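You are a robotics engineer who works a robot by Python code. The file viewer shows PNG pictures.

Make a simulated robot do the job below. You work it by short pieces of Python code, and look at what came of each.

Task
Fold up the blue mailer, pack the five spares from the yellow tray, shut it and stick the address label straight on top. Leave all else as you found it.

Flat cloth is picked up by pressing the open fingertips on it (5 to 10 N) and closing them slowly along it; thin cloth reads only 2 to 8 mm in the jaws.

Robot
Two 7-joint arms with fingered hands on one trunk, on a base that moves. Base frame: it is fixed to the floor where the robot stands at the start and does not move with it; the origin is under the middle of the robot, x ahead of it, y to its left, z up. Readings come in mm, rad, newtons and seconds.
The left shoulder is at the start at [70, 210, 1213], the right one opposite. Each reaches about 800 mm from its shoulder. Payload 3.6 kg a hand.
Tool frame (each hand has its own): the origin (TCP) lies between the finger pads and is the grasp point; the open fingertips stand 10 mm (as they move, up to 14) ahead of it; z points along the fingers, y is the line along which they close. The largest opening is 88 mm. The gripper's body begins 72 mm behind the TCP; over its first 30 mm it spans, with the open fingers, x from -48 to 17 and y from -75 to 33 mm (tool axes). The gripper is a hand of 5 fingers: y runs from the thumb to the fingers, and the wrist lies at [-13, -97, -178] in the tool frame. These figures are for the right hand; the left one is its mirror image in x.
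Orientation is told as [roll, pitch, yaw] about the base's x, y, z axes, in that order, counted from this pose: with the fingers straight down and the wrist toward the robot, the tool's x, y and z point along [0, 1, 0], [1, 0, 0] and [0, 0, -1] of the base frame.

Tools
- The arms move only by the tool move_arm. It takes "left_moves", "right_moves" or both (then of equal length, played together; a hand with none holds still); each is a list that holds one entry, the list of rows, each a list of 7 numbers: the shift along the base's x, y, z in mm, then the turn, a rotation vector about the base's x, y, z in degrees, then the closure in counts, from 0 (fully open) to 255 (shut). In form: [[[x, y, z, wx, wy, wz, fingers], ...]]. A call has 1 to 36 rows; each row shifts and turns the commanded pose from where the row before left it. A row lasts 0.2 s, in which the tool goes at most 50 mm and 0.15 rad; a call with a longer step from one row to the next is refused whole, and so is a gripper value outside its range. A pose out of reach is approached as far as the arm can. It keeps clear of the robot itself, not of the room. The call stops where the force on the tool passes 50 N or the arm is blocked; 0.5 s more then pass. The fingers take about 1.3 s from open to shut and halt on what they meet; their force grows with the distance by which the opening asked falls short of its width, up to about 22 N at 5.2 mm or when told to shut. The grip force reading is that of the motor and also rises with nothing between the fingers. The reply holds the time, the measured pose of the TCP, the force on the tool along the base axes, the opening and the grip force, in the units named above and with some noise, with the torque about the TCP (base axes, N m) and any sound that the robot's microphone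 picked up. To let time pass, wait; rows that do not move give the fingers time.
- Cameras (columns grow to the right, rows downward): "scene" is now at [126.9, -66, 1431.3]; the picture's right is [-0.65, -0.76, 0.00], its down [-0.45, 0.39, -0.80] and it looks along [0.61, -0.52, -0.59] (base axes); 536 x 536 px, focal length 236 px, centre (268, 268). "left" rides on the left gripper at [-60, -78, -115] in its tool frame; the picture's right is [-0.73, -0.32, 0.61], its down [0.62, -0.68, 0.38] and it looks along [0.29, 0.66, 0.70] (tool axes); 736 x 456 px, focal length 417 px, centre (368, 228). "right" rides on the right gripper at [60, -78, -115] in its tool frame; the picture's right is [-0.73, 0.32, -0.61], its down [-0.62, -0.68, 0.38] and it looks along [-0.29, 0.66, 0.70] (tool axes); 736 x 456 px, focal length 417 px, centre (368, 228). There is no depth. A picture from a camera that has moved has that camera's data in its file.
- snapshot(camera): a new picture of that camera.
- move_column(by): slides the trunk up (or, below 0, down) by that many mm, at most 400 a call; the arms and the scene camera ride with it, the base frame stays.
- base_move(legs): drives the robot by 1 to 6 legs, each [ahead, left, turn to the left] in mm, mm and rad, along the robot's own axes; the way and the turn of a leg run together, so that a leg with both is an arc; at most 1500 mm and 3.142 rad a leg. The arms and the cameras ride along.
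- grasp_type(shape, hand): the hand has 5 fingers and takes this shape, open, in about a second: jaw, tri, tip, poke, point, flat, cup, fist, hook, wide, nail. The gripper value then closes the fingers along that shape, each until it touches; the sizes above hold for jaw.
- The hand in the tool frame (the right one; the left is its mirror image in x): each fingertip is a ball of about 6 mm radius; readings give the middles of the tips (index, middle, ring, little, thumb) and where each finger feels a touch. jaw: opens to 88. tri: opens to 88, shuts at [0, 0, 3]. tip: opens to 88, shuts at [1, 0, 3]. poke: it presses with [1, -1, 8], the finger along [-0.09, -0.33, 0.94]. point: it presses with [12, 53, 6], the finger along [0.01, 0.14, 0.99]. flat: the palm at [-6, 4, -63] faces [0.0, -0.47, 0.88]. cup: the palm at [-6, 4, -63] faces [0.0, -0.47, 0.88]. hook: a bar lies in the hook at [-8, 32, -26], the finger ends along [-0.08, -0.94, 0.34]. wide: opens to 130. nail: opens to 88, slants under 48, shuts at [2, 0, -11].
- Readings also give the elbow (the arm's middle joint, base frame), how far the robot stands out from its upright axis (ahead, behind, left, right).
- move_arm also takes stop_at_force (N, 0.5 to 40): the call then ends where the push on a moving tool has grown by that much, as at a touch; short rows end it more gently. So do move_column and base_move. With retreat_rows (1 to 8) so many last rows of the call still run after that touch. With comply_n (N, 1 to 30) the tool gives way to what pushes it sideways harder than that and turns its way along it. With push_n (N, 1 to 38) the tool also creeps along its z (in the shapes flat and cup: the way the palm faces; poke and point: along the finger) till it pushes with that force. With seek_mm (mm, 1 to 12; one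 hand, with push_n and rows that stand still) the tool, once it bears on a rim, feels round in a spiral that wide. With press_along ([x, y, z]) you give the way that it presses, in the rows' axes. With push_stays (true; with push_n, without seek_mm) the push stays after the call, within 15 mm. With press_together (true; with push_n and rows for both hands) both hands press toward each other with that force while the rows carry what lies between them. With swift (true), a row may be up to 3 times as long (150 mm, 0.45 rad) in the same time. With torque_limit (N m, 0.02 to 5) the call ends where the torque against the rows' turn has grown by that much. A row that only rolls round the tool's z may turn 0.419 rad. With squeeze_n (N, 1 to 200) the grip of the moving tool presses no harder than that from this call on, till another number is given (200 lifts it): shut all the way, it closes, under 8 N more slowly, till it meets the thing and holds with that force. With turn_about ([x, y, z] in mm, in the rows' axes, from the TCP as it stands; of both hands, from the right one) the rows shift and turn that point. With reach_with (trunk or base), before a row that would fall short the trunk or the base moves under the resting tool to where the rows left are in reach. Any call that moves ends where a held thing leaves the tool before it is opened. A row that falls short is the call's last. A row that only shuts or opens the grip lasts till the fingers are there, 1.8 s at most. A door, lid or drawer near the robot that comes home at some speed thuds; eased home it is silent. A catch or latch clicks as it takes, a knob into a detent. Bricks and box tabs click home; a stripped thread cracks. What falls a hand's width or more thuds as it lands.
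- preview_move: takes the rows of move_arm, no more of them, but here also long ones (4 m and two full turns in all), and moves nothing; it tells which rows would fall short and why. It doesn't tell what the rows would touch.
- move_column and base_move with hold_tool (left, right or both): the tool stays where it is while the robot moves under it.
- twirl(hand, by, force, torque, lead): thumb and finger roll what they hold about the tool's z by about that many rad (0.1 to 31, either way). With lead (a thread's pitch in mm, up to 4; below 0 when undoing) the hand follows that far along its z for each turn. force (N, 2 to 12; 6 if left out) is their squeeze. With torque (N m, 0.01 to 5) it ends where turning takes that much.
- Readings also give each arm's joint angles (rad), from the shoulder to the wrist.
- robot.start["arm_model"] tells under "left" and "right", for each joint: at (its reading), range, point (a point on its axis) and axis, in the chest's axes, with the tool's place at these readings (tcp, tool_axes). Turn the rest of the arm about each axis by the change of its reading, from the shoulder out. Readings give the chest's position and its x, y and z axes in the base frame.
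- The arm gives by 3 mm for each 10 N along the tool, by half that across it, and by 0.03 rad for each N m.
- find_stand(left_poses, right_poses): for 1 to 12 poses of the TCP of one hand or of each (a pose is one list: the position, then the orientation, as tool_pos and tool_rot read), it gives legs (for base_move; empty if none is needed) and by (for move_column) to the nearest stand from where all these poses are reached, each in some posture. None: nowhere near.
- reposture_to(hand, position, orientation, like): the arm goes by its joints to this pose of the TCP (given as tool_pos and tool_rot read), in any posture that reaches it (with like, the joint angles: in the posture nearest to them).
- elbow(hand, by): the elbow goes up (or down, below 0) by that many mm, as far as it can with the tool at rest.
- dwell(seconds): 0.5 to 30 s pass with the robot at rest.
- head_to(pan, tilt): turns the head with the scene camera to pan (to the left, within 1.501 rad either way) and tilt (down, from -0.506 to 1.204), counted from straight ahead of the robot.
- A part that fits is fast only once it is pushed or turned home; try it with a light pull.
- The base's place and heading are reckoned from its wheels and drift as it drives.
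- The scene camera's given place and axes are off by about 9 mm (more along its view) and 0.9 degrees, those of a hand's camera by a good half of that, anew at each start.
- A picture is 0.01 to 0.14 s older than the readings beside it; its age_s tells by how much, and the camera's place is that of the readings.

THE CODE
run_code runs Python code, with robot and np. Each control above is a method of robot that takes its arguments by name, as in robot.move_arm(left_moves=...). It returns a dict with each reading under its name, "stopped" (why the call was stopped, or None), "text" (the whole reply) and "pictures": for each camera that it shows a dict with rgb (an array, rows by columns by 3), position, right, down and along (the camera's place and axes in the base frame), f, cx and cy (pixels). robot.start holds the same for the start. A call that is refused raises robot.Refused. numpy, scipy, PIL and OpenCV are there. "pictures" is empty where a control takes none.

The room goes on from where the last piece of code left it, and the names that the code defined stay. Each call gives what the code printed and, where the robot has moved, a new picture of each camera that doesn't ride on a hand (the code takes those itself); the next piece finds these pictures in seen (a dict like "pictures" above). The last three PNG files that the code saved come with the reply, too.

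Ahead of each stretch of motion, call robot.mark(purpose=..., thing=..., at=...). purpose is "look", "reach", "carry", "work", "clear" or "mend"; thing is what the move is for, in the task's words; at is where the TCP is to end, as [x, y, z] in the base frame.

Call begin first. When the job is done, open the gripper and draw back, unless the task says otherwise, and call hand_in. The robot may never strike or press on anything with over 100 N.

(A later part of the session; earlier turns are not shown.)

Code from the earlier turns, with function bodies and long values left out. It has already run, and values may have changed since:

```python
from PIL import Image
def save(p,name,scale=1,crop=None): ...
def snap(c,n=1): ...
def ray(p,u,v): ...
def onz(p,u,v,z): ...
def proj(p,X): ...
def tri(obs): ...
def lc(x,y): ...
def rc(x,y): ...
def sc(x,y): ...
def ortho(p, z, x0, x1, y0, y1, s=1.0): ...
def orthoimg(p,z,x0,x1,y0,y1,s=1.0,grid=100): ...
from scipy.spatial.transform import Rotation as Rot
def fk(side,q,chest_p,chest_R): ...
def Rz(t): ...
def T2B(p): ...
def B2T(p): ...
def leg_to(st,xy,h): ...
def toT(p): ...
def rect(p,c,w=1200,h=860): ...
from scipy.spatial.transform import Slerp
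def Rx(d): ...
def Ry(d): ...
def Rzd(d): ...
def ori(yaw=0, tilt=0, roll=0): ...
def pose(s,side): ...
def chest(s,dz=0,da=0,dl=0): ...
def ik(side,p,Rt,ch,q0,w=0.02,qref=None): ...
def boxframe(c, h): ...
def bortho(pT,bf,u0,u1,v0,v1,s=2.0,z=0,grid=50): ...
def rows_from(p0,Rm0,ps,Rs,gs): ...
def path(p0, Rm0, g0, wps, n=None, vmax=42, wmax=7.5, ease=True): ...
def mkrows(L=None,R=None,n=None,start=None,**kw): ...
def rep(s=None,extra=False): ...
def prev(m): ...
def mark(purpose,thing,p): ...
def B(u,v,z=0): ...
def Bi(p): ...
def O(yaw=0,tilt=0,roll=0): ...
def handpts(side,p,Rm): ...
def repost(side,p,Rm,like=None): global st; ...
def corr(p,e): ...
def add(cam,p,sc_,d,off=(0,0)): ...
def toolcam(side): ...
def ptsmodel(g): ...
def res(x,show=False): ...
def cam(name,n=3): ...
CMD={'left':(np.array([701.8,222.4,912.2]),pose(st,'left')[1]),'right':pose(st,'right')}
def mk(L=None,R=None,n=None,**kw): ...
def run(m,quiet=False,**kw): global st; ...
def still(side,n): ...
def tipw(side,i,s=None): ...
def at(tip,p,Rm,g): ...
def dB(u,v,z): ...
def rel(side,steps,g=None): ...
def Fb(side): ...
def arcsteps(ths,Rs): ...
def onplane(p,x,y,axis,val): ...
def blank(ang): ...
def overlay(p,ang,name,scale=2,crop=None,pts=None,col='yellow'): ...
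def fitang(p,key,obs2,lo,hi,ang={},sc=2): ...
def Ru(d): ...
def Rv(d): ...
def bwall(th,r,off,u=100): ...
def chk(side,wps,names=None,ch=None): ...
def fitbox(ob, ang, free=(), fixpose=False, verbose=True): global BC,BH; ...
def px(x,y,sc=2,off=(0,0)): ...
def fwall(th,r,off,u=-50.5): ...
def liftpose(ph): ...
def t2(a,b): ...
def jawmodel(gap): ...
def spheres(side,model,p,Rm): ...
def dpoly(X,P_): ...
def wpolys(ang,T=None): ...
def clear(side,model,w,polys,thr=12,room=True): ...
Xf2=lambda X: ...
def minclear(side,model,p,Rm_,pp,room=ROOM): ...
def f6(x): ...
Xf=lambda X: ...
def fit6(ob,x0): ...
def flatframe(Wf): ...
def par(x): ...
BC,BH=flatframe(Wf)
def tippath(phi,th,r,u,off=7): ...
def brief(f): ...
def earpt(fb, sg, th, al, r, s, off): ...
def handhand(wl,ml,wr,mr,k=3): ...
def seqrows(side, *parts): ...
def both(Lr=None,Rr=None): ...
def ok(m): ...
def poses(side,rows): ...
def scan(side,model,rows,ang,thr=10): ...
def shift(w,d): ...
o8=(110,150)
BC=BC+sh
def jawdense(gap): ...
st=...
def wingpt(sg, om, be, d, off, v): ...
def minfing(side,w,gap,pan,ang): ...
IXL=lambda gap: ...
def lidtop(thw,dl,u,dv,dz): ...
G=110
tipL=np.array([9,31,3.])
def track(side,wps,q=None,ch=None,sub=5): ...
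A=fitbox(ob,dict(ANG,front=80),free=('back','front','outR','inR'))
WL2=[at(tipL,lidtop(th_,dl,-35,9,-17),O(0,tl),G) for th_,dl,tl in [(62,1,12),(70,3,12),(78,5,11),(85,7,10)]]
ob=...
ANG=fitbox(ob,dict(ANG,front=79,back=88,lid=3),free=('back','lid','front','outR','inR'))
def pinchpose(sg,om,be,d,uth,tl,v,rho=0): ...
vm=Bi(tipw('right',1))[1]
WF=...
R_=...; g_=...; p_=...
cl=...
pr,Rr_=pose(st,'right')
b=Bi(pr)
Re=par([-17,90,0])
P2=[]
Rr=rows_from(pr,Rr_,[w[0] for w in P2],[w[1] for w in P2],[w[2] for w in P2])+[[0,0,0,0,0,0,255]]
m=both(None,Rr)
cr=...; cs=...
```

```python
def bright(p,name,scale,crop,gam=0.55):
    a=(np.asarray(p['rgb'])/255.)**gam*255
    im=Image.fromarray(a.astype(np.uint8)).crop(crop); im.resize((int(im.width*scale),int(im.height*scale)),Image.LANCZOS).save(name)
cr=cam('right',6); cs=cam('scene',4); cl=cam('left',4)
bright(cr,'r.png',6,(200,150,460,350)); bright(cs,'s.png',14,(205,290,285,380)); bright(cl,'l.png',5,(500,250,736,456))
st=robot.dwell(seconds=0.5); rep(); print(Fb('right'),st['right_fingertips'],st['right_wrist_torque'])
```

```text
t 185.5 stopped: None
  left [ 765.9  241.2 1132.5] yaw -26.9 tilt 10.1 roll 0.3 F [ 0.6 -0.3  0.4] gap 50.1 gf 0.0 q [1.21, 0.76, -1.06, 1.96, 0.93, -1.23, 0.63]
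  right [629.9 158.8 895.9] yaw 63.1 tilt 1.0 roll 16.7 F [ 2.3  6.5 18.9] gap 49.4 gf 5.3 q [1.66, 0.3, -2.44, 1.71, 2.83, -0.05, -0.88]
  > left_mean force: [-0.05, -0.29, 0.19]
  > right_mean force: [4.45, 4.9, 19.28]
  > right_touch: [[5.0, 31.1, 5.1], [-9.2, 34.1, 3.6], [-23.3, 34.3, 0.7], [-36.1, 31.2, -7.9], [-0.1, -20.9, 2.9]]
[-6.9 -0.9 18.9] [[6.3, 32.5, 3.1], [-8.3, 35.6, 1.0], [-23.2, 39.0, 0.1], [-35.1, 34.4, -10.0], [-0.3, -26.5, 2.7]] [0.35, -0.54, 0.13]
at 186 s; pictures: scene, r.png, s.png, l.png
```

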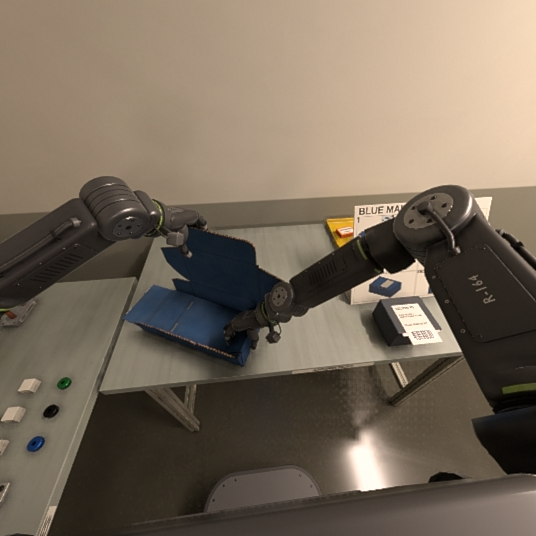

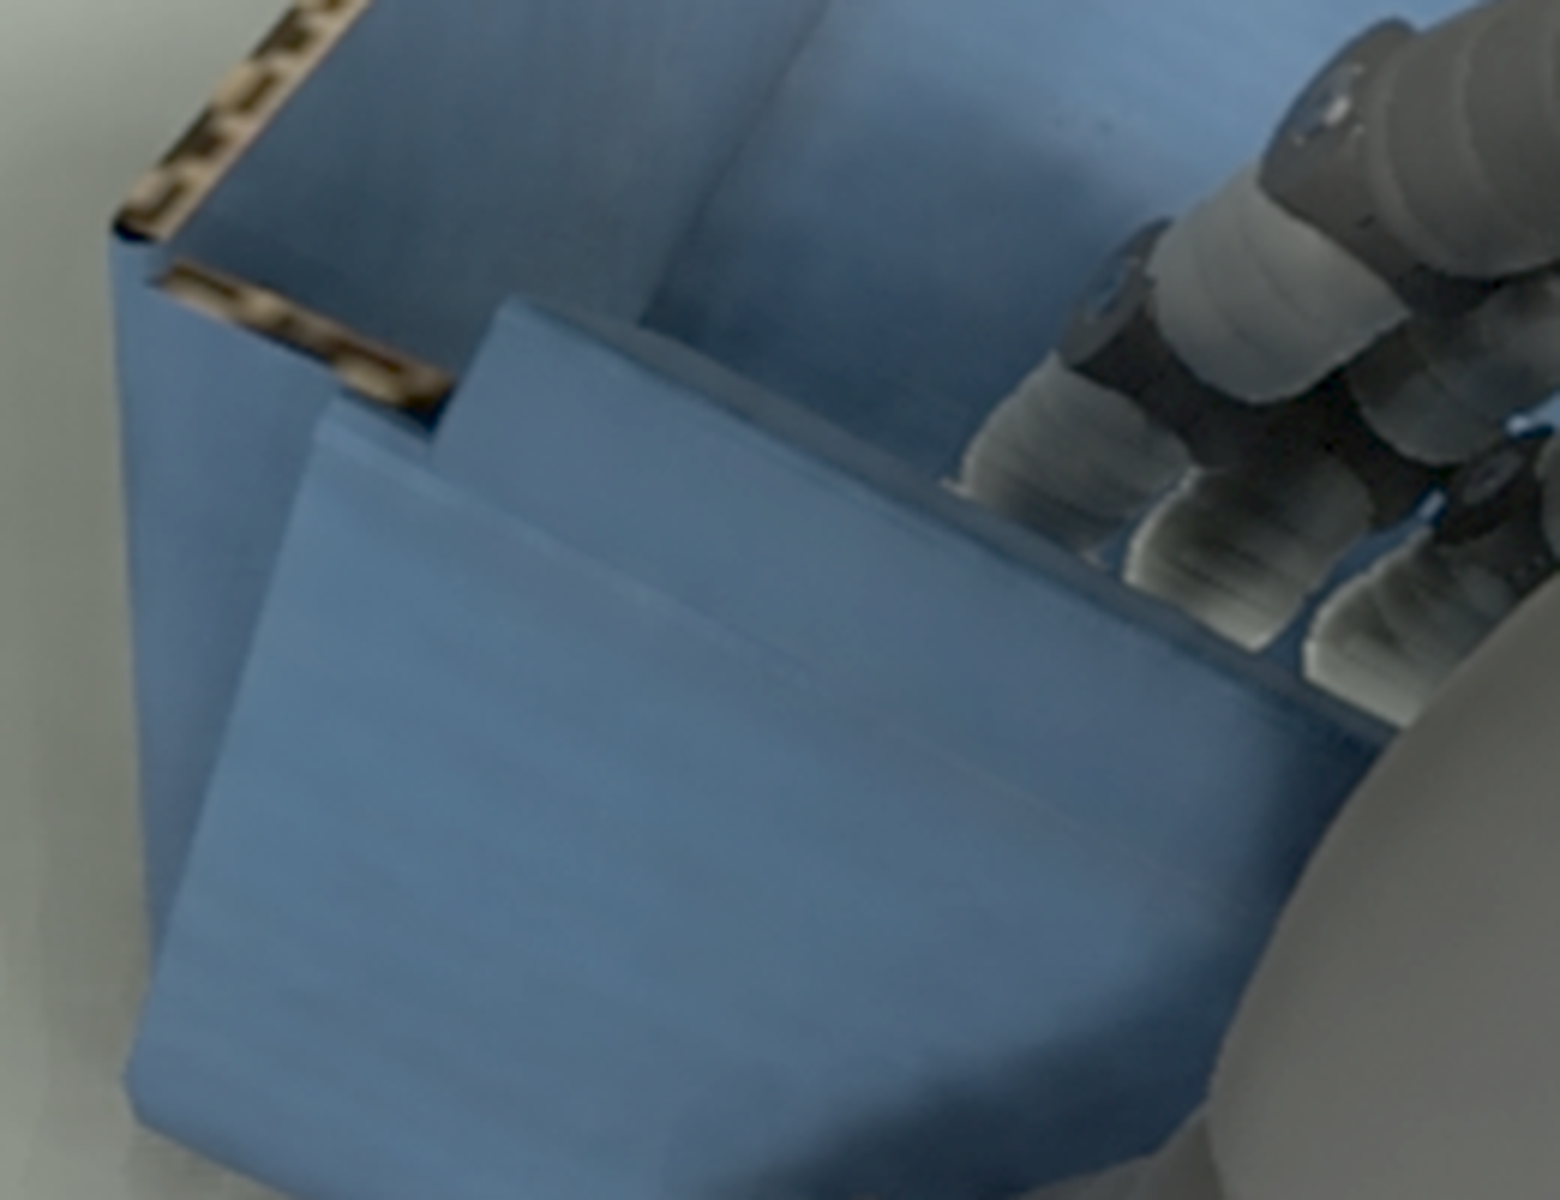

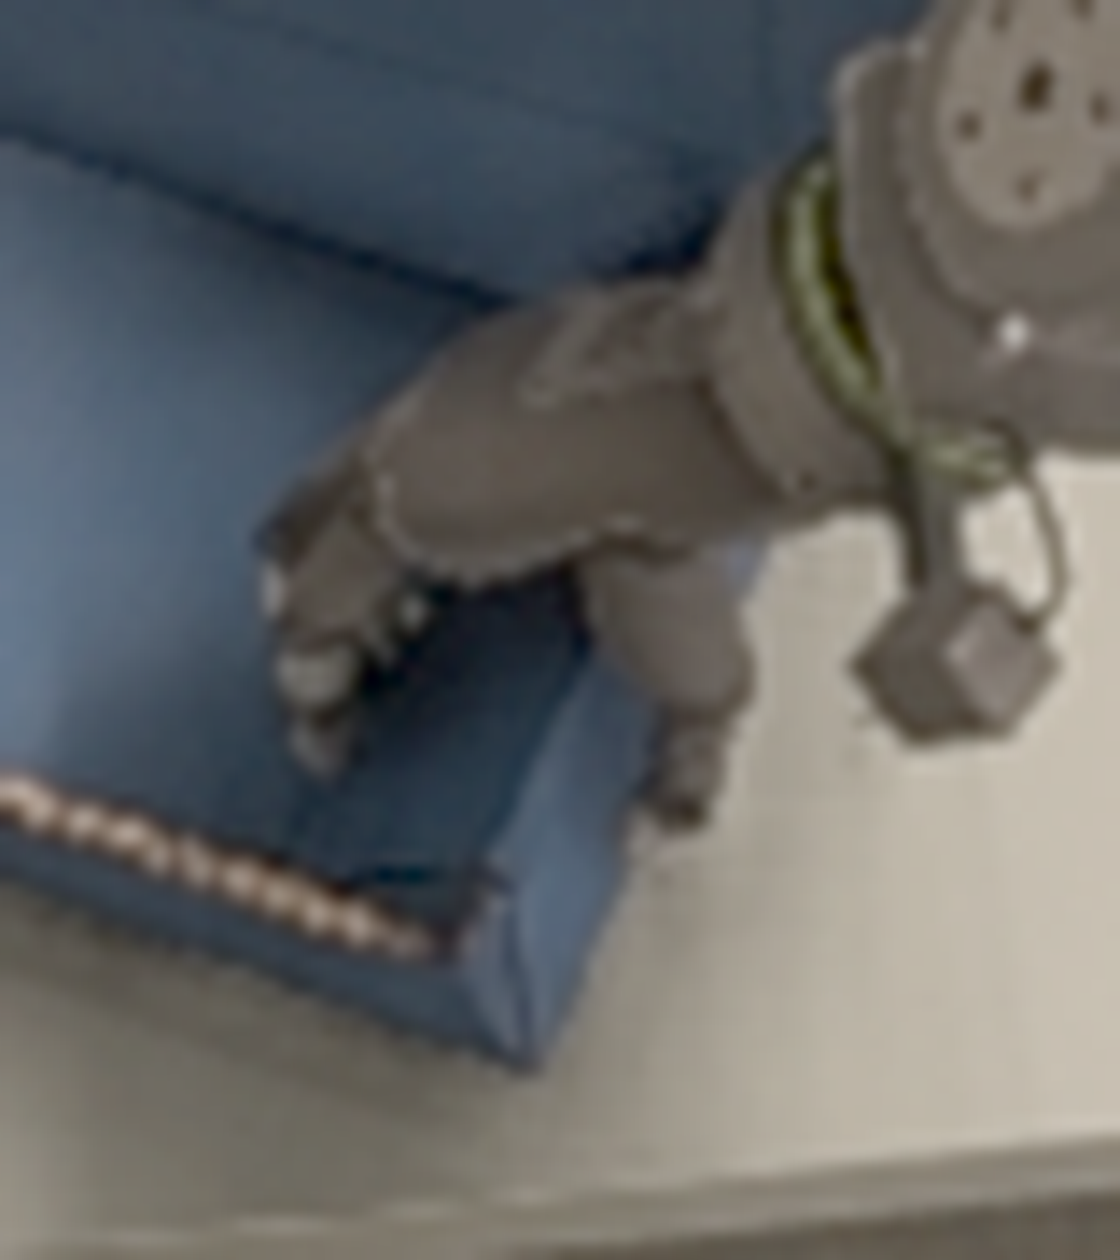

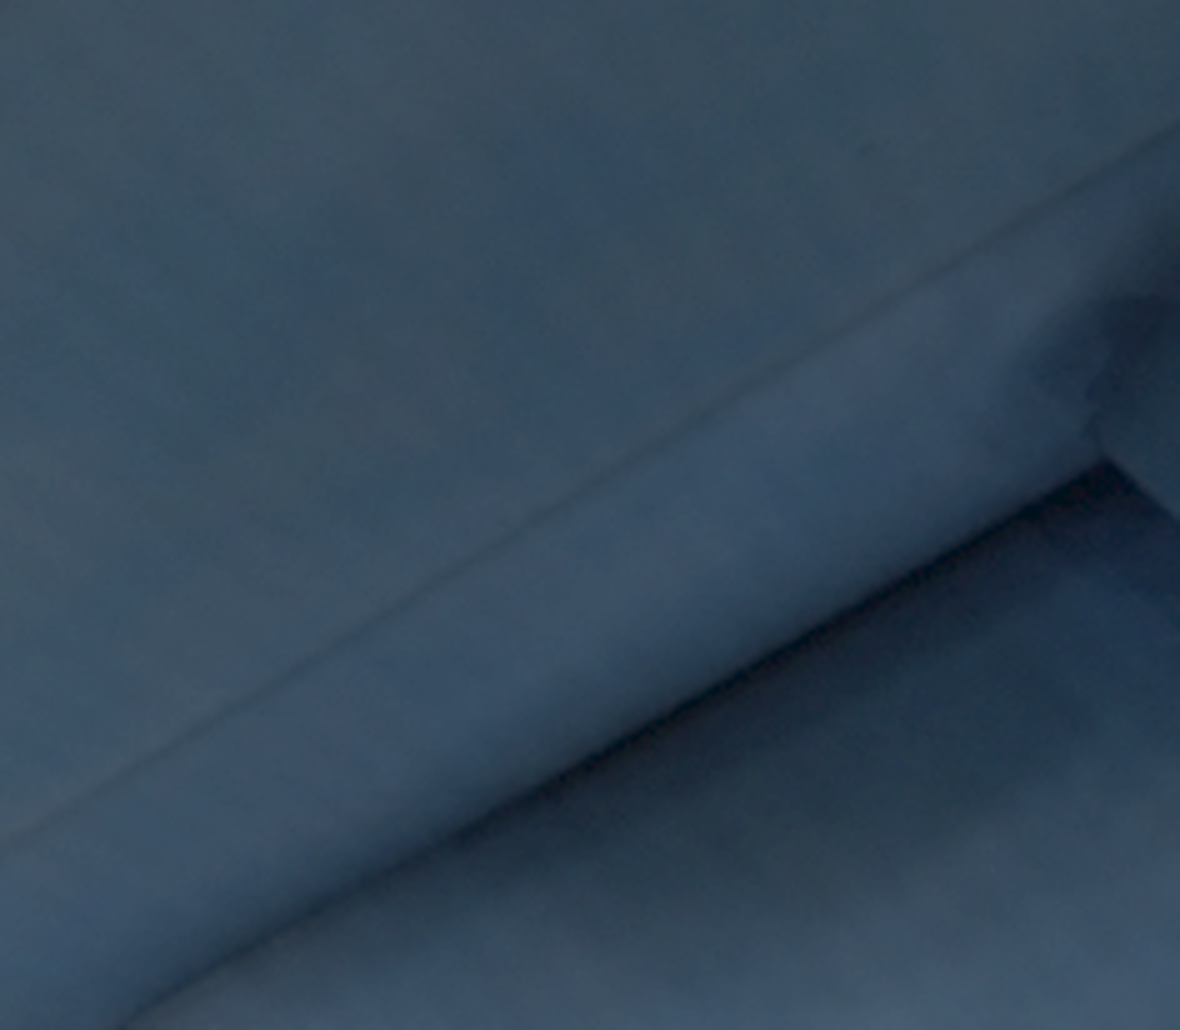

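```python
o9=(200,150)
cr2=cr
ob=[(cs,('inL',2),px(222,672,5,o8)),(cs,('inL',11),px(70,848,5,o8)),(cs,(-114.1,-40.7,2),px(324,886,5,o8)),(cs,(-114.1,40.7,2),px(399,777,5,o8)),
    (cs,('dustL',5),px(258,490,5,o8)),(cs,('earBL',3),px(314,645,5,o8)),(cs,(120,-77,0),px(530,1070,14,(205,290))),
    (cr,(119.7,-77,1),px(128,1090,6,o9)),(cr,(-114.1,-40.7,2),px(860,178)),(cr,('outR',3),px(325,420,6,o9)),(cr,('front',2),px(135,228,6,o9)),(cr,('front',3),px(713,62)),(cr,('earBL',3),px(1222,124)),(cr,('earBL',4),px(1250,126)),(cr,('inL',2),px(1109,140))]
ANG=fitbox(ob,dict(ANG,front=80,back=90,lid=0),free=('back','lid','front','outR'))
for nm,xy,v_ in [('outer top',(318,440),-77),('outer top in',(340,392),-77),('strip a',(435,460),-72.5),('strip b',(505,298),-72.5),('strip b2',(520,292),-72.5),('inner edge',(645,330),-70.2),('bottom',(128,1090),-77)]:
    print(nm,onplane(cr,*px(*xy,6,o9),1,v_))
for nm,xy in [('ear top a',(165,275)),('ear top b',(440,390))]: print(nm,onplane(cr,*px(*xy,6,o9),0,117))
print([Bi(tipw('right',i)) for i in range(5)])
print('M',boxframe(BC,BH)[1].T@B2T(st['right_wrist_torque']),'cam',Bi(cr['position']))
overlay(cr,dict(ANG,inR=140),'r.png',2)
```

```text
BC [706.1 233.3 860. ] BH -26.3 {'front': 80.7, 'back': 89.4, 'earBR': 90, 'earFR': 90, 'outR': 87.5, 'inR': 180, 'lid': 2.3} res [-0.   1.3 -1.1 -1.1  0.3 -0.   1.6 -0.1 -0.1 -0.1 -0.5  0.8  2.1  2.   0.8 -0.5  0.3 -0.4 -0.  -0.  -0.5  0.5  1.2 -1.9 -2.3  2.1  2.2 -0.6 -1.7  1.4]
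outer top [122.4 -77.   75.6]
outer top in [121.3 -77.   77.7]
strip a [121.9 -72.5  77.5]
strip b [120.  -72.5  85.9]
strip b2 [117.4 -72.5  83.6]
inner edge [ 88.2 -70.2  51.3]
bottom [120.6 -77.    2.5]
ear top a [117.  -86.4  73.4]
ear top b [117.  -74.2  75.2]
[array([ 68. , -42. ,  35.3]), array([ 65. , -27.4,  33.2]), array([ 61.7, -12.8,  29.8]), array([66.6,  1.4, 36. ]), array([127. , -36.2,  32.8])]
M [0.1 0.6 0.1] cam [180.8 -61.7 158.5]
at 186 s; pictures: r.png
```

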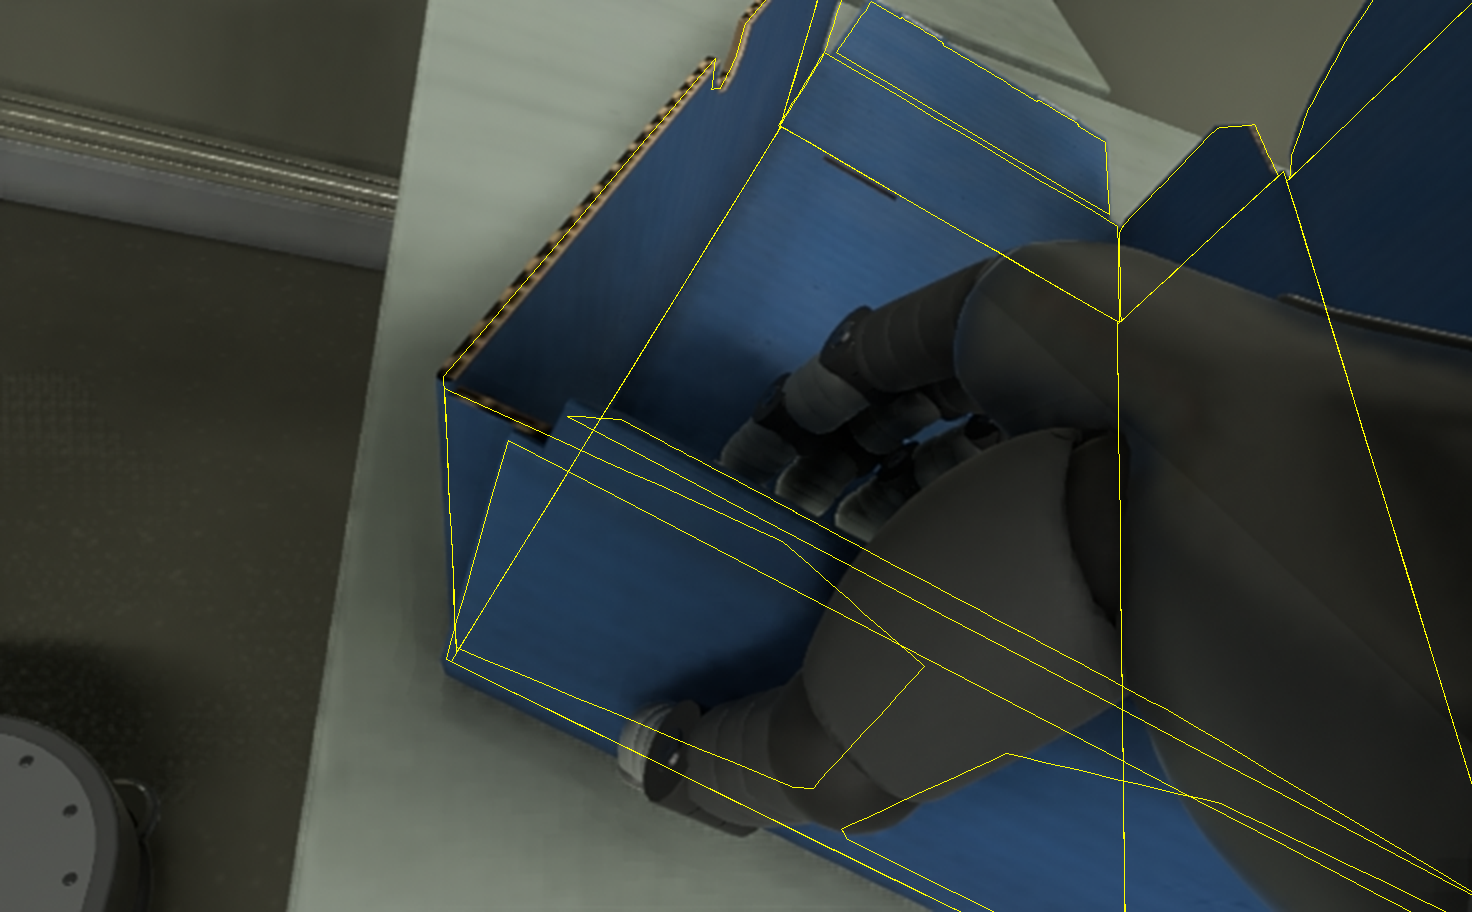

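```python
wR=pose(st,'right'); GAP=24; Gc=255*(1-GAP/88); IXl=np.array([-5,GAP/2+6,2.8]); THl=np.array([0,-GAP/2-6.5,2.5])
ANG.update(inR=142)
for yw,tl in [(0,45),(-15,45),(-25,42),(-15,35)]:
    w=at(IXl,B(118,-62,89),O(yw,tl),Gc)
    print(yw,tl,'thumb',Bi(w[0]+w[1]@THl),handhand(w,jawdense(GAP),wR,jawdense(55),3),clear('left',jawdense(GAP),w,wpolys(dict(ANG,front=88)),6)[:6]); chk('left',[w])
```

```text
0 45 thumb [113.  -88.   63.4] [(27, 'tip1', 'thMCP'), (30, 'td3', 'mcp1'), (30, 'tip3', 'mcp1')] [(4, 'th', 'front'), (4, 'tip1', 'inR'), (5, 'th', 'earFR')]
l 0 tcp [587.4 165.9 938.3] [0.06, 0.71, -1.1, 2.2, -1.02, -0.75, 1.43] err 0.0 m 0.32 j4 elb [ 303.4  530.6 1024.8] wr [418.7 263.1 995.5]
-15 45 thumb [106.4 -85.8  63.4] [(23, 'td3', 'mcp1'), (24, 'dip3', 'mcp1'), (24, 'tip3', 'mcp1')] [(2, 'th', 'front'), (4, 'tip1', 'inR')]
l 0 tcp [590.6 168.4 938.3] [-0.04, 0.75, -0.85, 2.17, -0.78, -0.29, 1.23] err 0.0 m 0.35 j4 elb [ 285.2  542.9 1032.9] wr [452.8 305.9 995.5]
-25 42 thumb [101.9 -84.7  64.8] [(17, 'tip4', 'mcp1'), (18, 'td3', 'mcp1'), (18, 'td4', 'mcp1')] [(0, 'th', 'front'), (4, 'tip1', 'inR')]
l 0 tcp [592.7 170.  939. ] [0.11, 0.85, -0.92, 2.14, -0.28, -0.16, 0.87] err 0.0 m 0.37 j4 elb [ 318.9  564.1 1055.6] wr [ 482.9  326.8 1006.3]
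-15 35 thumb [105.4 -89.8  68.3] [(21, 'dip3', 'mcp1'), (21, 'td3', 'mcp1'), (22, 'tip4', 'mcp1')] [(4, 'tip1', 'inR'), (5, 'th', 'front')]
l 0 tcp [589.3 169.5 941. ] [0.23, 0.85, -1.09, 2.26, -0.4, -0.55, 1.05] err 0.0 m 0.26 j4 elb [ 339.1  563.  1059.4] wr [ 461.3  298.5 1031. ]
at 186 s; pictures: none, as the robot has not moved
```

```python
GAP=22; Gc=255*(1-GAP/88); IXl=np.array([-5,GAP/2+6,2.8]); THl=np.array([0,-GAP/2-6.5,2.5])
pl,Rl=CMD['left']; Rp=O(-15,42)
WLa=[(pl+dB(0,13,4),Rl,110),(pl+dB(0,26,16),Rl,110),(pl+dB(0,18,42),Rl,110)]
WLb=[(pl+dB(10,-50,35),O(-3,16),130),(B(40,-100,200),O(-10,30),170),at(IXl,B(104,-88,122),O(-15,41),Gc),at(IXl,B(116,-76,102),Rp,Gc)]
Lr=seqrows('left',(WLa,dict(n=4,ease=False)),(WLb,dict(vmax=42)))
pr,Rr_=CMD['right']
Rr=seqrows('right',2,([(pr+dB(-1.5,0,4),Rr_,255)],dict(n=2)))
scan('left',jawdense(30),Lr[4:],dict(ANG,back=85,lid=0),10)
print([handhand(a,jawdense(30),wR,jawdense(55),1)[0][0] for a in poses('left',Lr)])
m=both(Lr,Rr)
if ok(m):
    mark('reach','top of the right side wall of the blue mailer',at(IXl,B(118,-61,89),Rp,Gc)[0])
    run(m); print(Fb('right'),st['left_fingertips'])
    cs=cam('scene',3); overlay(cs,dict(ANG,back=84,lid=0),'o.png',5,(110,150,400,430))
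    cr=cam('right',3); overlay(cr,dict(ANG,back=84,lid=0),'r.png',2)
    cl=cam('left',4); bright(cl,'l.png',2,(0,0,736,456))
```

```text
l 8 [  99. -116.   65.] [(2, 'tip3', 'front'), (3, 'tip2', 'front'), (7, 'tip1', 'front'), (9, 'td2', 'front'), (9, 'td3', 'front')]
l 9 [ 107. -107.   51.] [(-5, 'td3', 'front'), (-5, 'tip2', 'front'), (-5, 'tip3', 'front'), (-3, 'td2', 'front'), (-3, 'tip4', 'front')]
[179, 187, 194, 199, 196, 186, 169, 150, 126, 103, 79, 54, 39, 29]
14 rows: left hand would fall short: row 9, 10, 11 (row 9: joint 4 at its end (1 is at the shoulder); short by 33.0 mm and 0.052 rad; another posture of the arm reaches the last pose; with reach_with the robot looks for a place from which the rows are in reach)
left fingertips at the last pose, as now bent (base frame): [[608.0, -89.0, 971.0], [621.0, -83.0, 971.0], [632.0, -75.0, 973.0], [642.0, -66.0, 982.0], [592.0, -44.0, 929.0]]
right fingertips at the last pose, as now bent (base frame): [[659.0, -78.0, 890.0], [670.0, -87.0, 887.0], [682.0, -96.0, 884.0], [687.0, -110.0, 890.0], [617.0, -120.0, 889.0]]
at 186 s; pictures: scene
```

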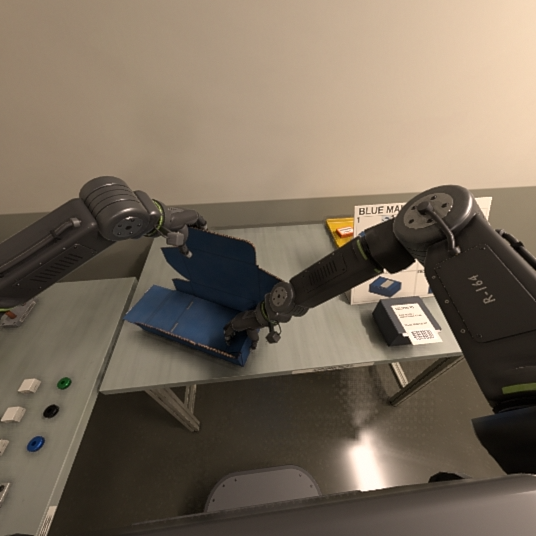

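```python
WLb=[(pl+dB(3,-30,30),O(-3,12),125),(B(-5,-20,215),O(-10,18),150),(B(35,-70,135),O(-16,30),175),at(IXl,B(98,-80,114),O(-16,40),Gc),at(IXl,B(116,-75,101),Rp,Gc)]
Lr=seqrows('left',(WLa,dict(n=4,ease=False)),(WLb,dict(vmax=42)))
scan('left',jawdense(30),Lr,dict(ANG,back=84,lid=0),10)
print([handhand(a,jawdense(30),wR,jawdense(55),1)[0][0] for a in poses('left',Lr)])
m=both(Lr,Rr)
if ok(m):
    mark('reach','top of the right side wall of the blue mailer',at(IXl,B(118,-61,89),Rp,Gc)[0])
    run(m); print(Fb('right'),st['left_fingertips'])
    cs=cam('scene',3); overlay(cs,dict(ANG,back=84,lid=0),'o.png',5,(110,150,400,430))
    cr=cam('right',3); overlay(cr,dict(ANG,back=84,lid=0),'r.png',2)
    cl=cam('left',4); bright(cl,'l.png',2,(0,0,736,456))
```

```text
l 0 [-31.  67. 277.] [(9, 'dip1', 'tuck'), (9, 'dip2', 'tuck'), (10, 'td1', 'tuck'), (10, 'td2', 'tuck')]
l 1 [-31.  79. 287.] [(0, 'tip1', 'tuck'), (0, 'tip2', 'tuck'), (1, 'td2', 'tuck'), (1, 'tip3', 'tuck'), (2, 'td1', 'tuck')]
l 2 [-31.  78. 299.] [(6, 'tip1', 'tuck'), (6, 'tip2', 'tuck'), (8, 'tip3', 'tuck')]
l 12 [107. -88.  92.] [(7, 'th', 'front')]
[179, 187, 194, 199, 197, 179, 146, 109, 73, 43, 35, 32, 28]
13 rows: every row is in reach
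  cmd-meas left [-0.1 -2.7 -1.7]
  cmd-meas right [2.8 2.6 4.7]
t 189.4 stopped: None
  left [580.  178.5 953.4] yaw -40.8 tilt 42.0 roll 0.0 F [-0.3 -0.3  0.2] gap 22.2 gf 0.1 q [-0.0, 0.85, -0.9, 2.27, -0.64, -0.4, 1.16]
  right [627.7 157.5 895.2] yaw 63.1 tilt 0.2 roll 17.0 F [1.5 3.6 9.6] gap 50.9 gf 5.0 q [1.67, 0.29, -2.44, 1.71, 2.83, -0.06, -0.87]
  > right_touch: [[4.6, 30.4, 5.7], [-8.2, 31.5, 5.7], [-22.7, 31.6, -0.1], [-35.7, 29.0, -8.2], [-0.2, -23.1, 3.5]]
  > left joints allow a turn about the tool's z of: [4.363, -1.745]
  > right joints allow a turn about the tool's z of: [0.175, -1.571]
[-3.9 -0.2  9.6] [[-4.2, 17.3, 3.1], [8.7, 17.2, 3.1], [23.0, 17.2, -0.6], [37.0, 18.9, -9.4], [-0.5, -18.4, 2.3]]
at 189 s; pictures: scene, o.png, r.png, l.png
```

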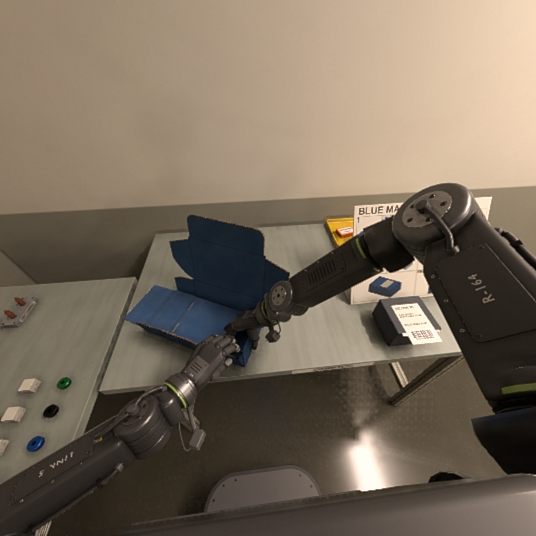

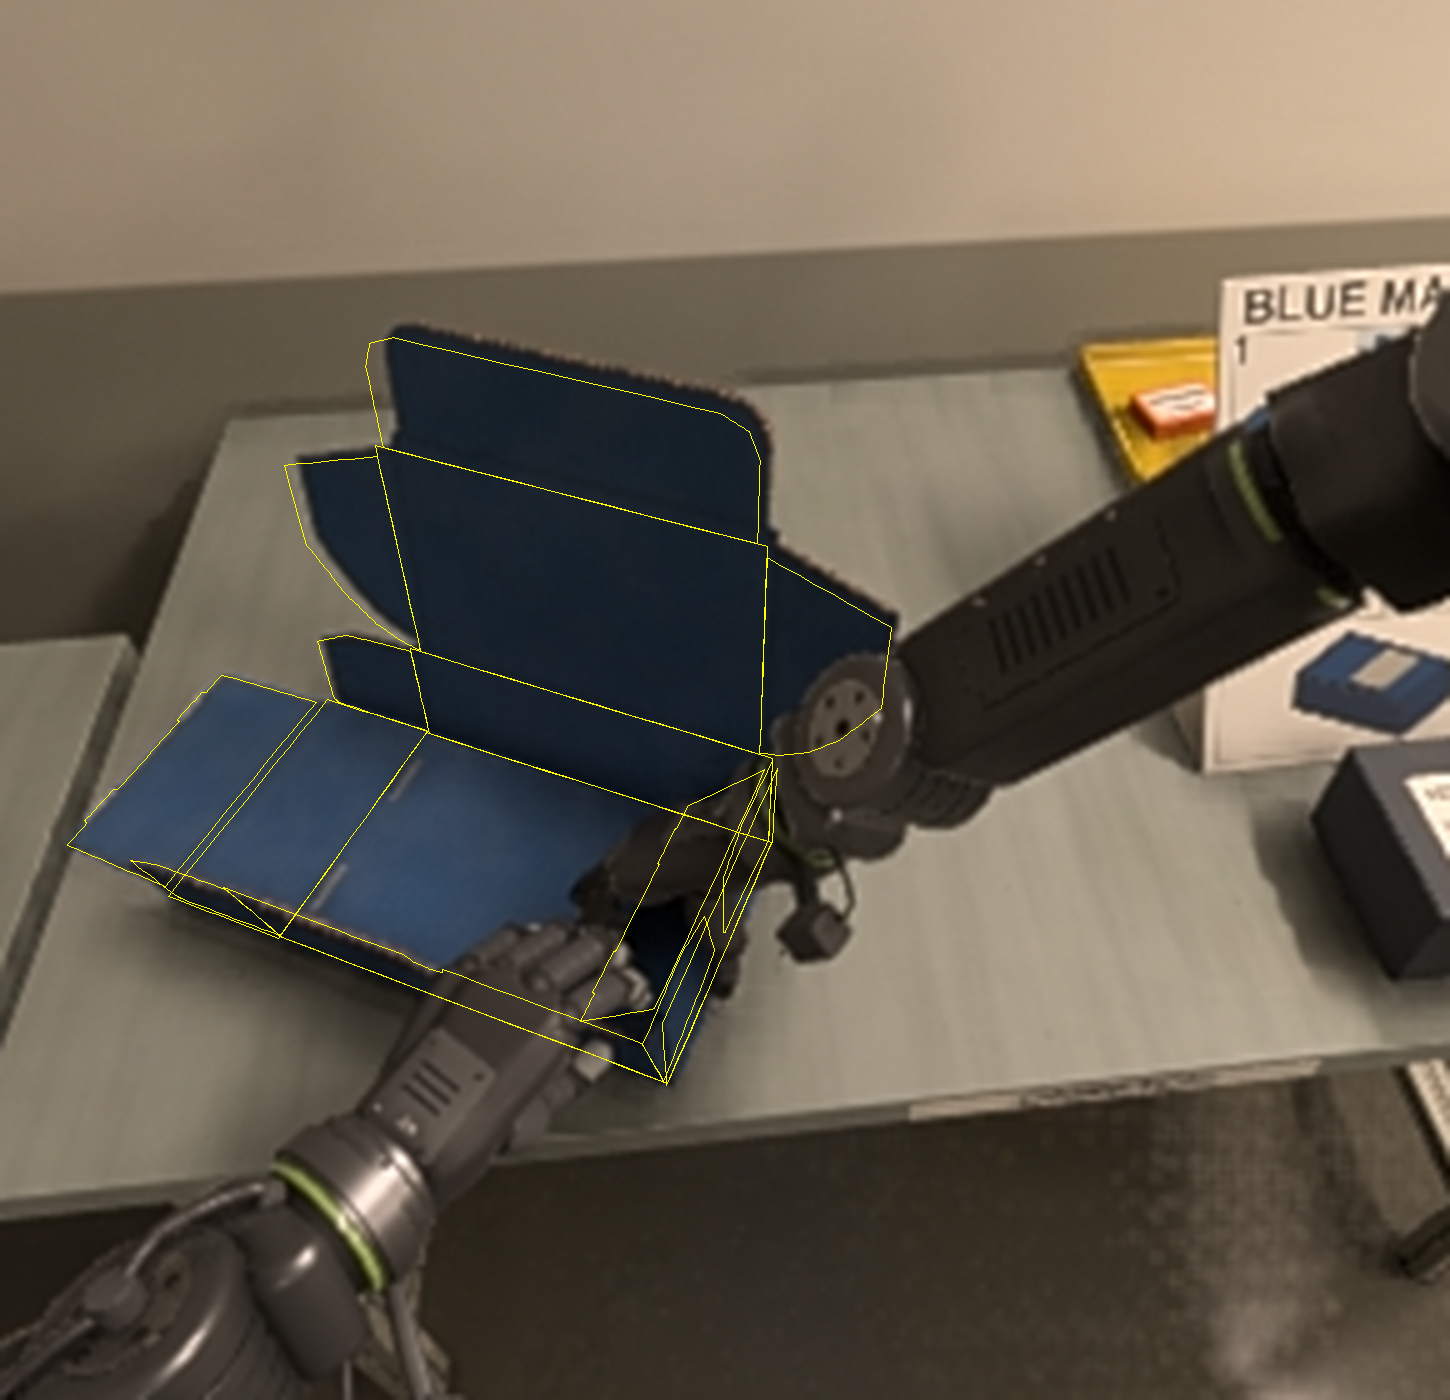

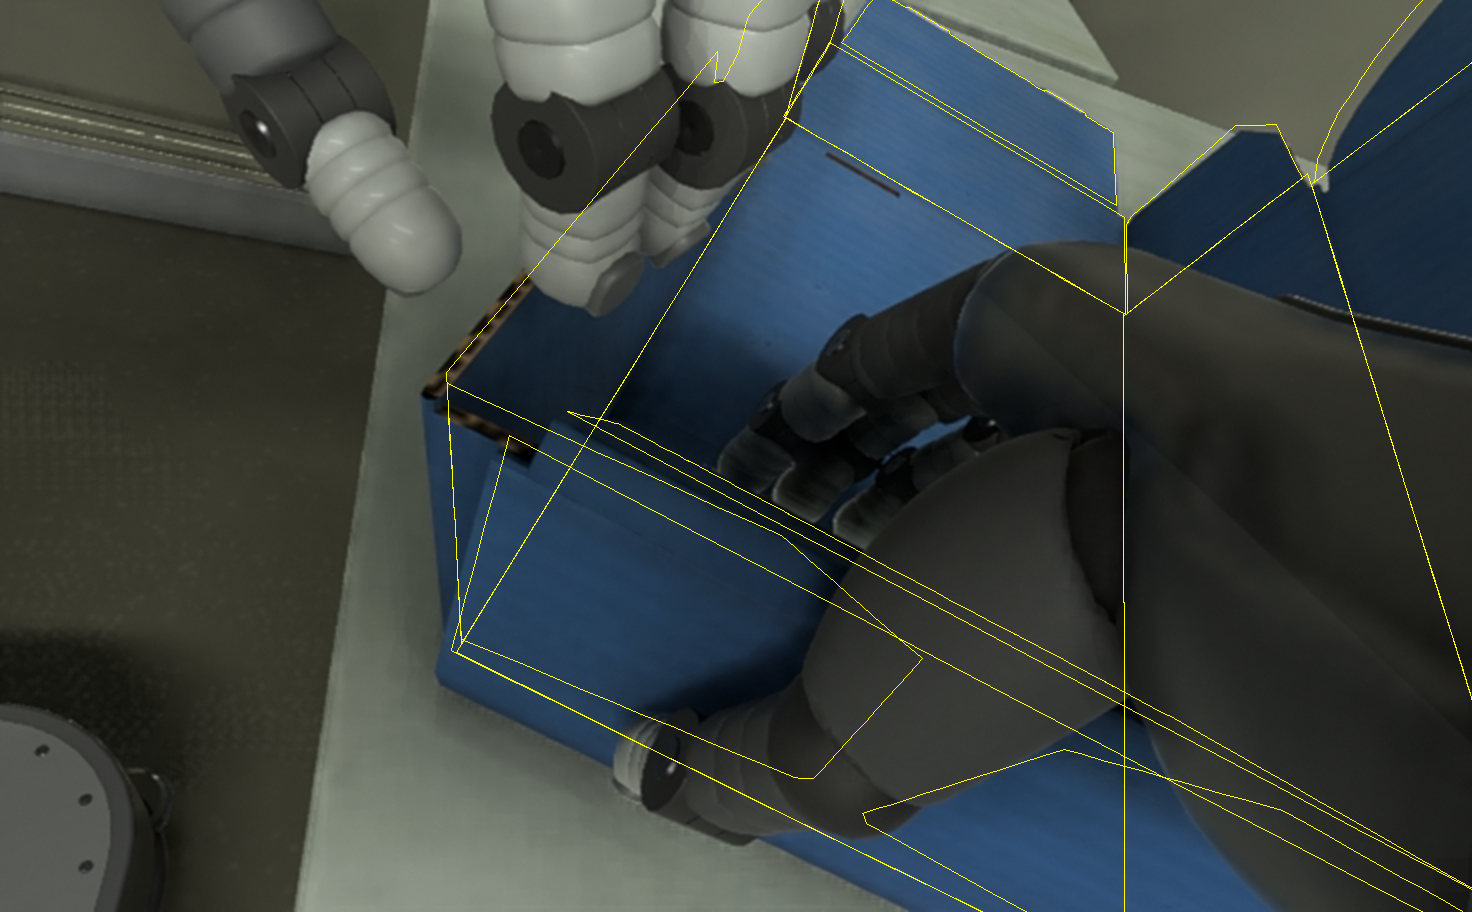

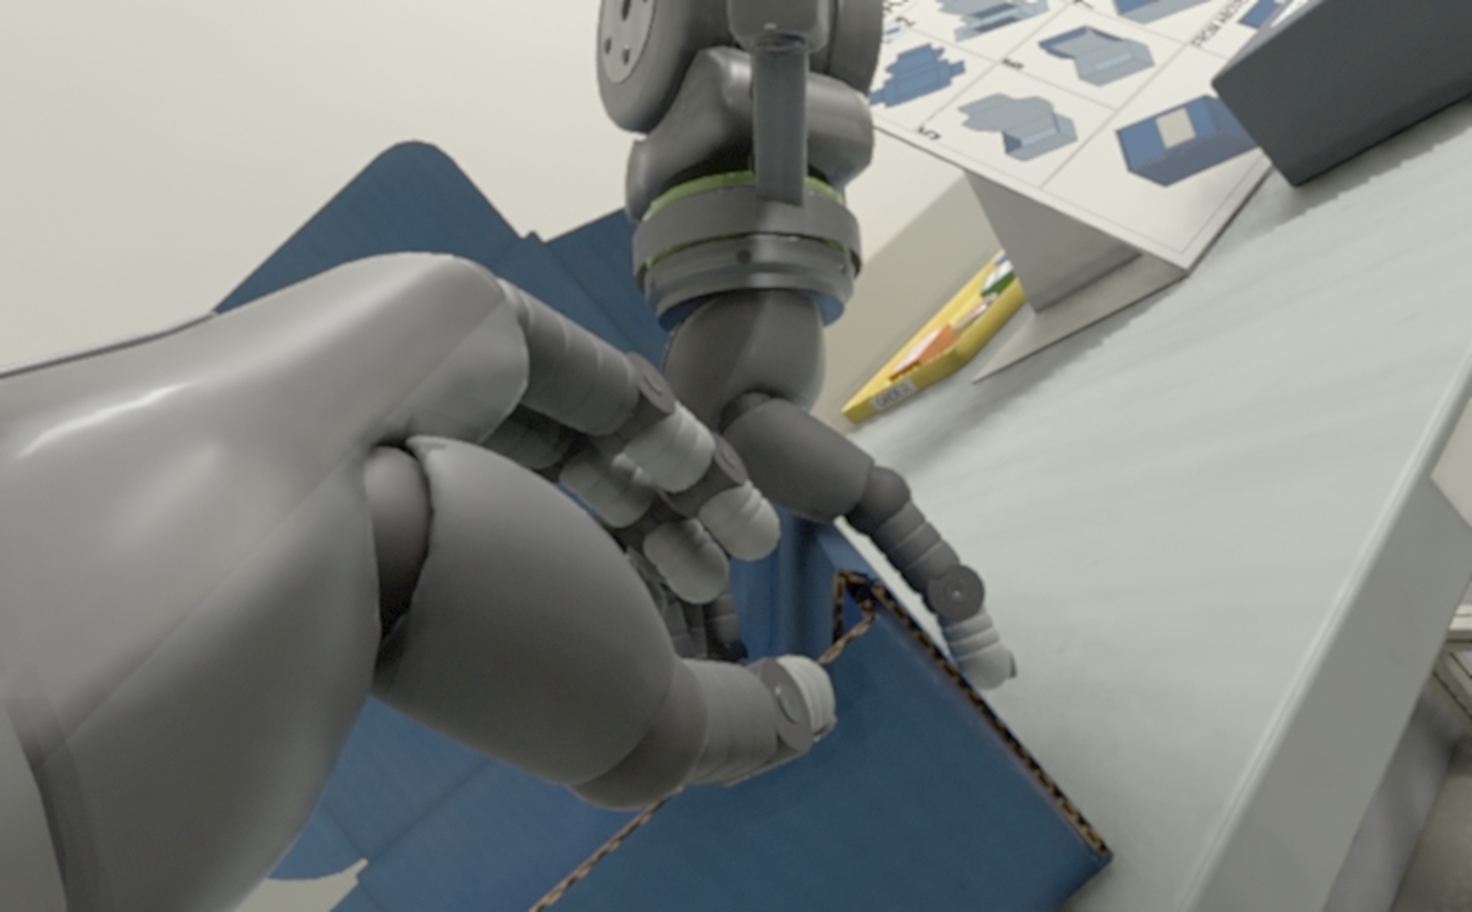

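```python
cl=cam('left',8); oz=(385,255); bright(cl,'l.png',14,(385,255,485,355),0.7)
ob=[(cs,('inL',2),px(222,675,5,o8)),(cs,('inL',11),px(70,846,5,o8)),(cs,(-114.1,-40.7,2),px(329,887,5,o8)),(cs,(-114.1,40.7,2),px(405,780,5,o8)),
    (cs,('dustL',5),px(298,457,5,o8)),(cs,('earBL',3),px(324,640,5,o8)),(cs,('dustR',5),px(896,613,5,o8)),
    (cr,(119.7,-77,1),px(438,676)),(cr,('outR',3),px(495,462)),(cr,('front',2),px(427,395)),(cr,('earBL',3),px(1238,130)),(cr,('earBL',4),px(1277,131)),(cr,('inL',2),px(1113,133)),
    (cl,(119.7,-77,1),px(1108,853)),(cl,('front',2),px(871,617)),(cl,('outR',3),px(878,590)),(cl,('lid',2),px(533,234))]
ANG=fitbox(ob,dict(ANG,front=80,back=82,lid=0),free=('back','lid','front','outR'))
print(Bi(tipw('left',0)),Bi(tipw('left',4)),[Bi(tipw('right',i)) for i in range(5)])
```

```text
BC [704.7 230.6 860. ] BH -25.9 {'front': 80.0, 'back': 82.0, 'earBR': 90, 'earFR': 90, 'outR': 87.2, 'inR': 142, 'lid': -2.0} res [ 0.6  1.2 -0.1  1.3 -0.2  0.6  0.4 -0.5  0.7  0.3 -0.8  0.7  3.   0.5  2.2 -2.5  1.5 -0.4  0.4 -1.9 -0.3 -0.1  1.3 -0.2 -1.3  0.2  2.7  1.6  2.8 -1.   0.9
 -9.5  0.6 -2.1]
[109.2 -76.  102.7] [  98.7 -101.2   79.4] [array([ 67.5, -43.3,  32.5]), array([ 65.1, -30.3,  32. ]), array([ 62.3, -14.2,  29.2]), array([67.2, -0.1, 35.4]), array([127.1, -38.3,  31.9])]
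at 189 s; pictures: l.png
```

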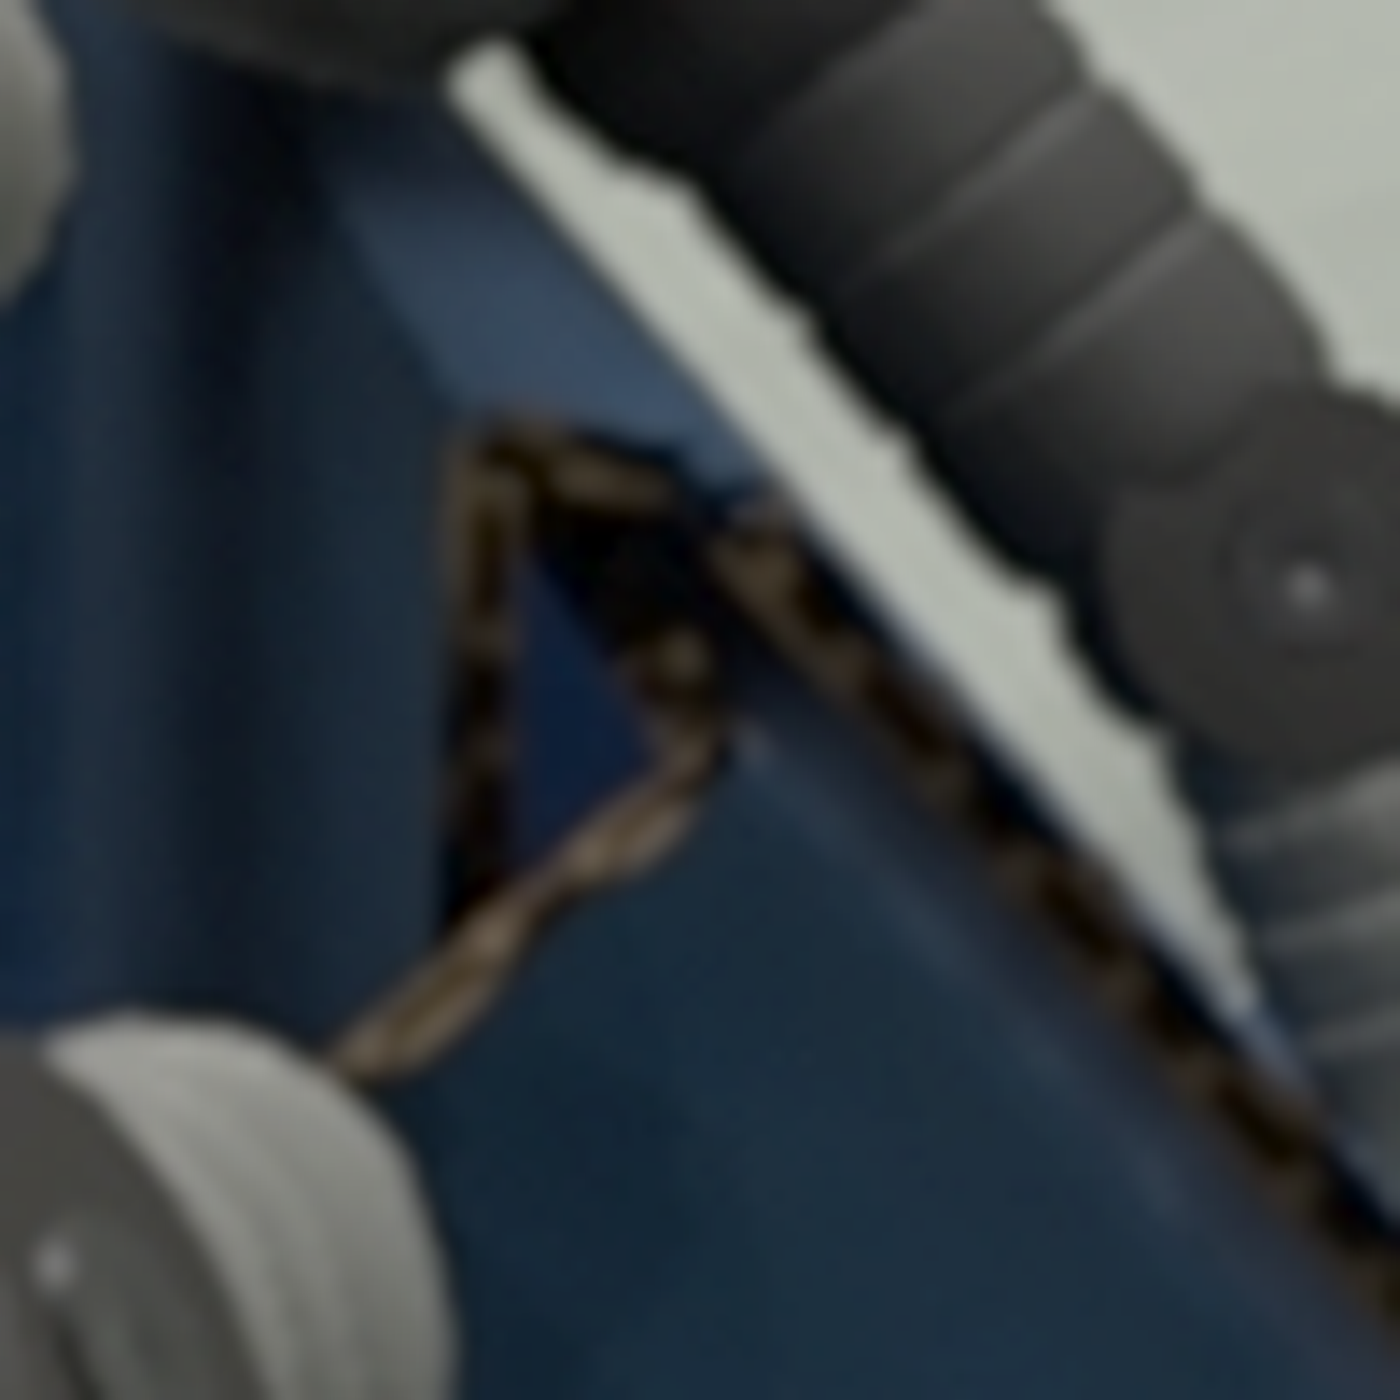

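```python
for nm,xy,v_ in [('outer top',(750,540),-77),('outer low',(1270,1130),-77),('strip base',(690,505),-72.5),('strip mid',(600,475),-72.5),('hinge2',(500,450),-72.5),('inner',(478,880),-72),('ear near',(680,660),-88),('ear far',(545,545),-42),('ear far',(545,545),-25),('wall corner',(705,735),-89)]:
    print(nm,onplane(cl,*px(*xy,14,oz),1,v_))
print(Bi(cl['position']))
print(tri([(cl,px(500,415,14,oz)),(cr,px(553,421))]) if False else '')
```

```text
outer top [120.2 -77.   74.8]
outer low [120.1 -77.   52.2]
strip base [119.5 -72.5  75.3]
strip mid [118.2 -72.5  77.7]
hinge2 [116.5 -72.5  80.2]
inner [107.8 -72.   71. ]
ear near [117.  -88.   77.1]
ear far [114.3 -42.   68.3]
ear far [113.6 -25.   63.3]
wall corner [116.2 -89.   75.5]
[ 123.  -235.7  125.1]
at 189 s; pictures: none, as the robot has not moved
```

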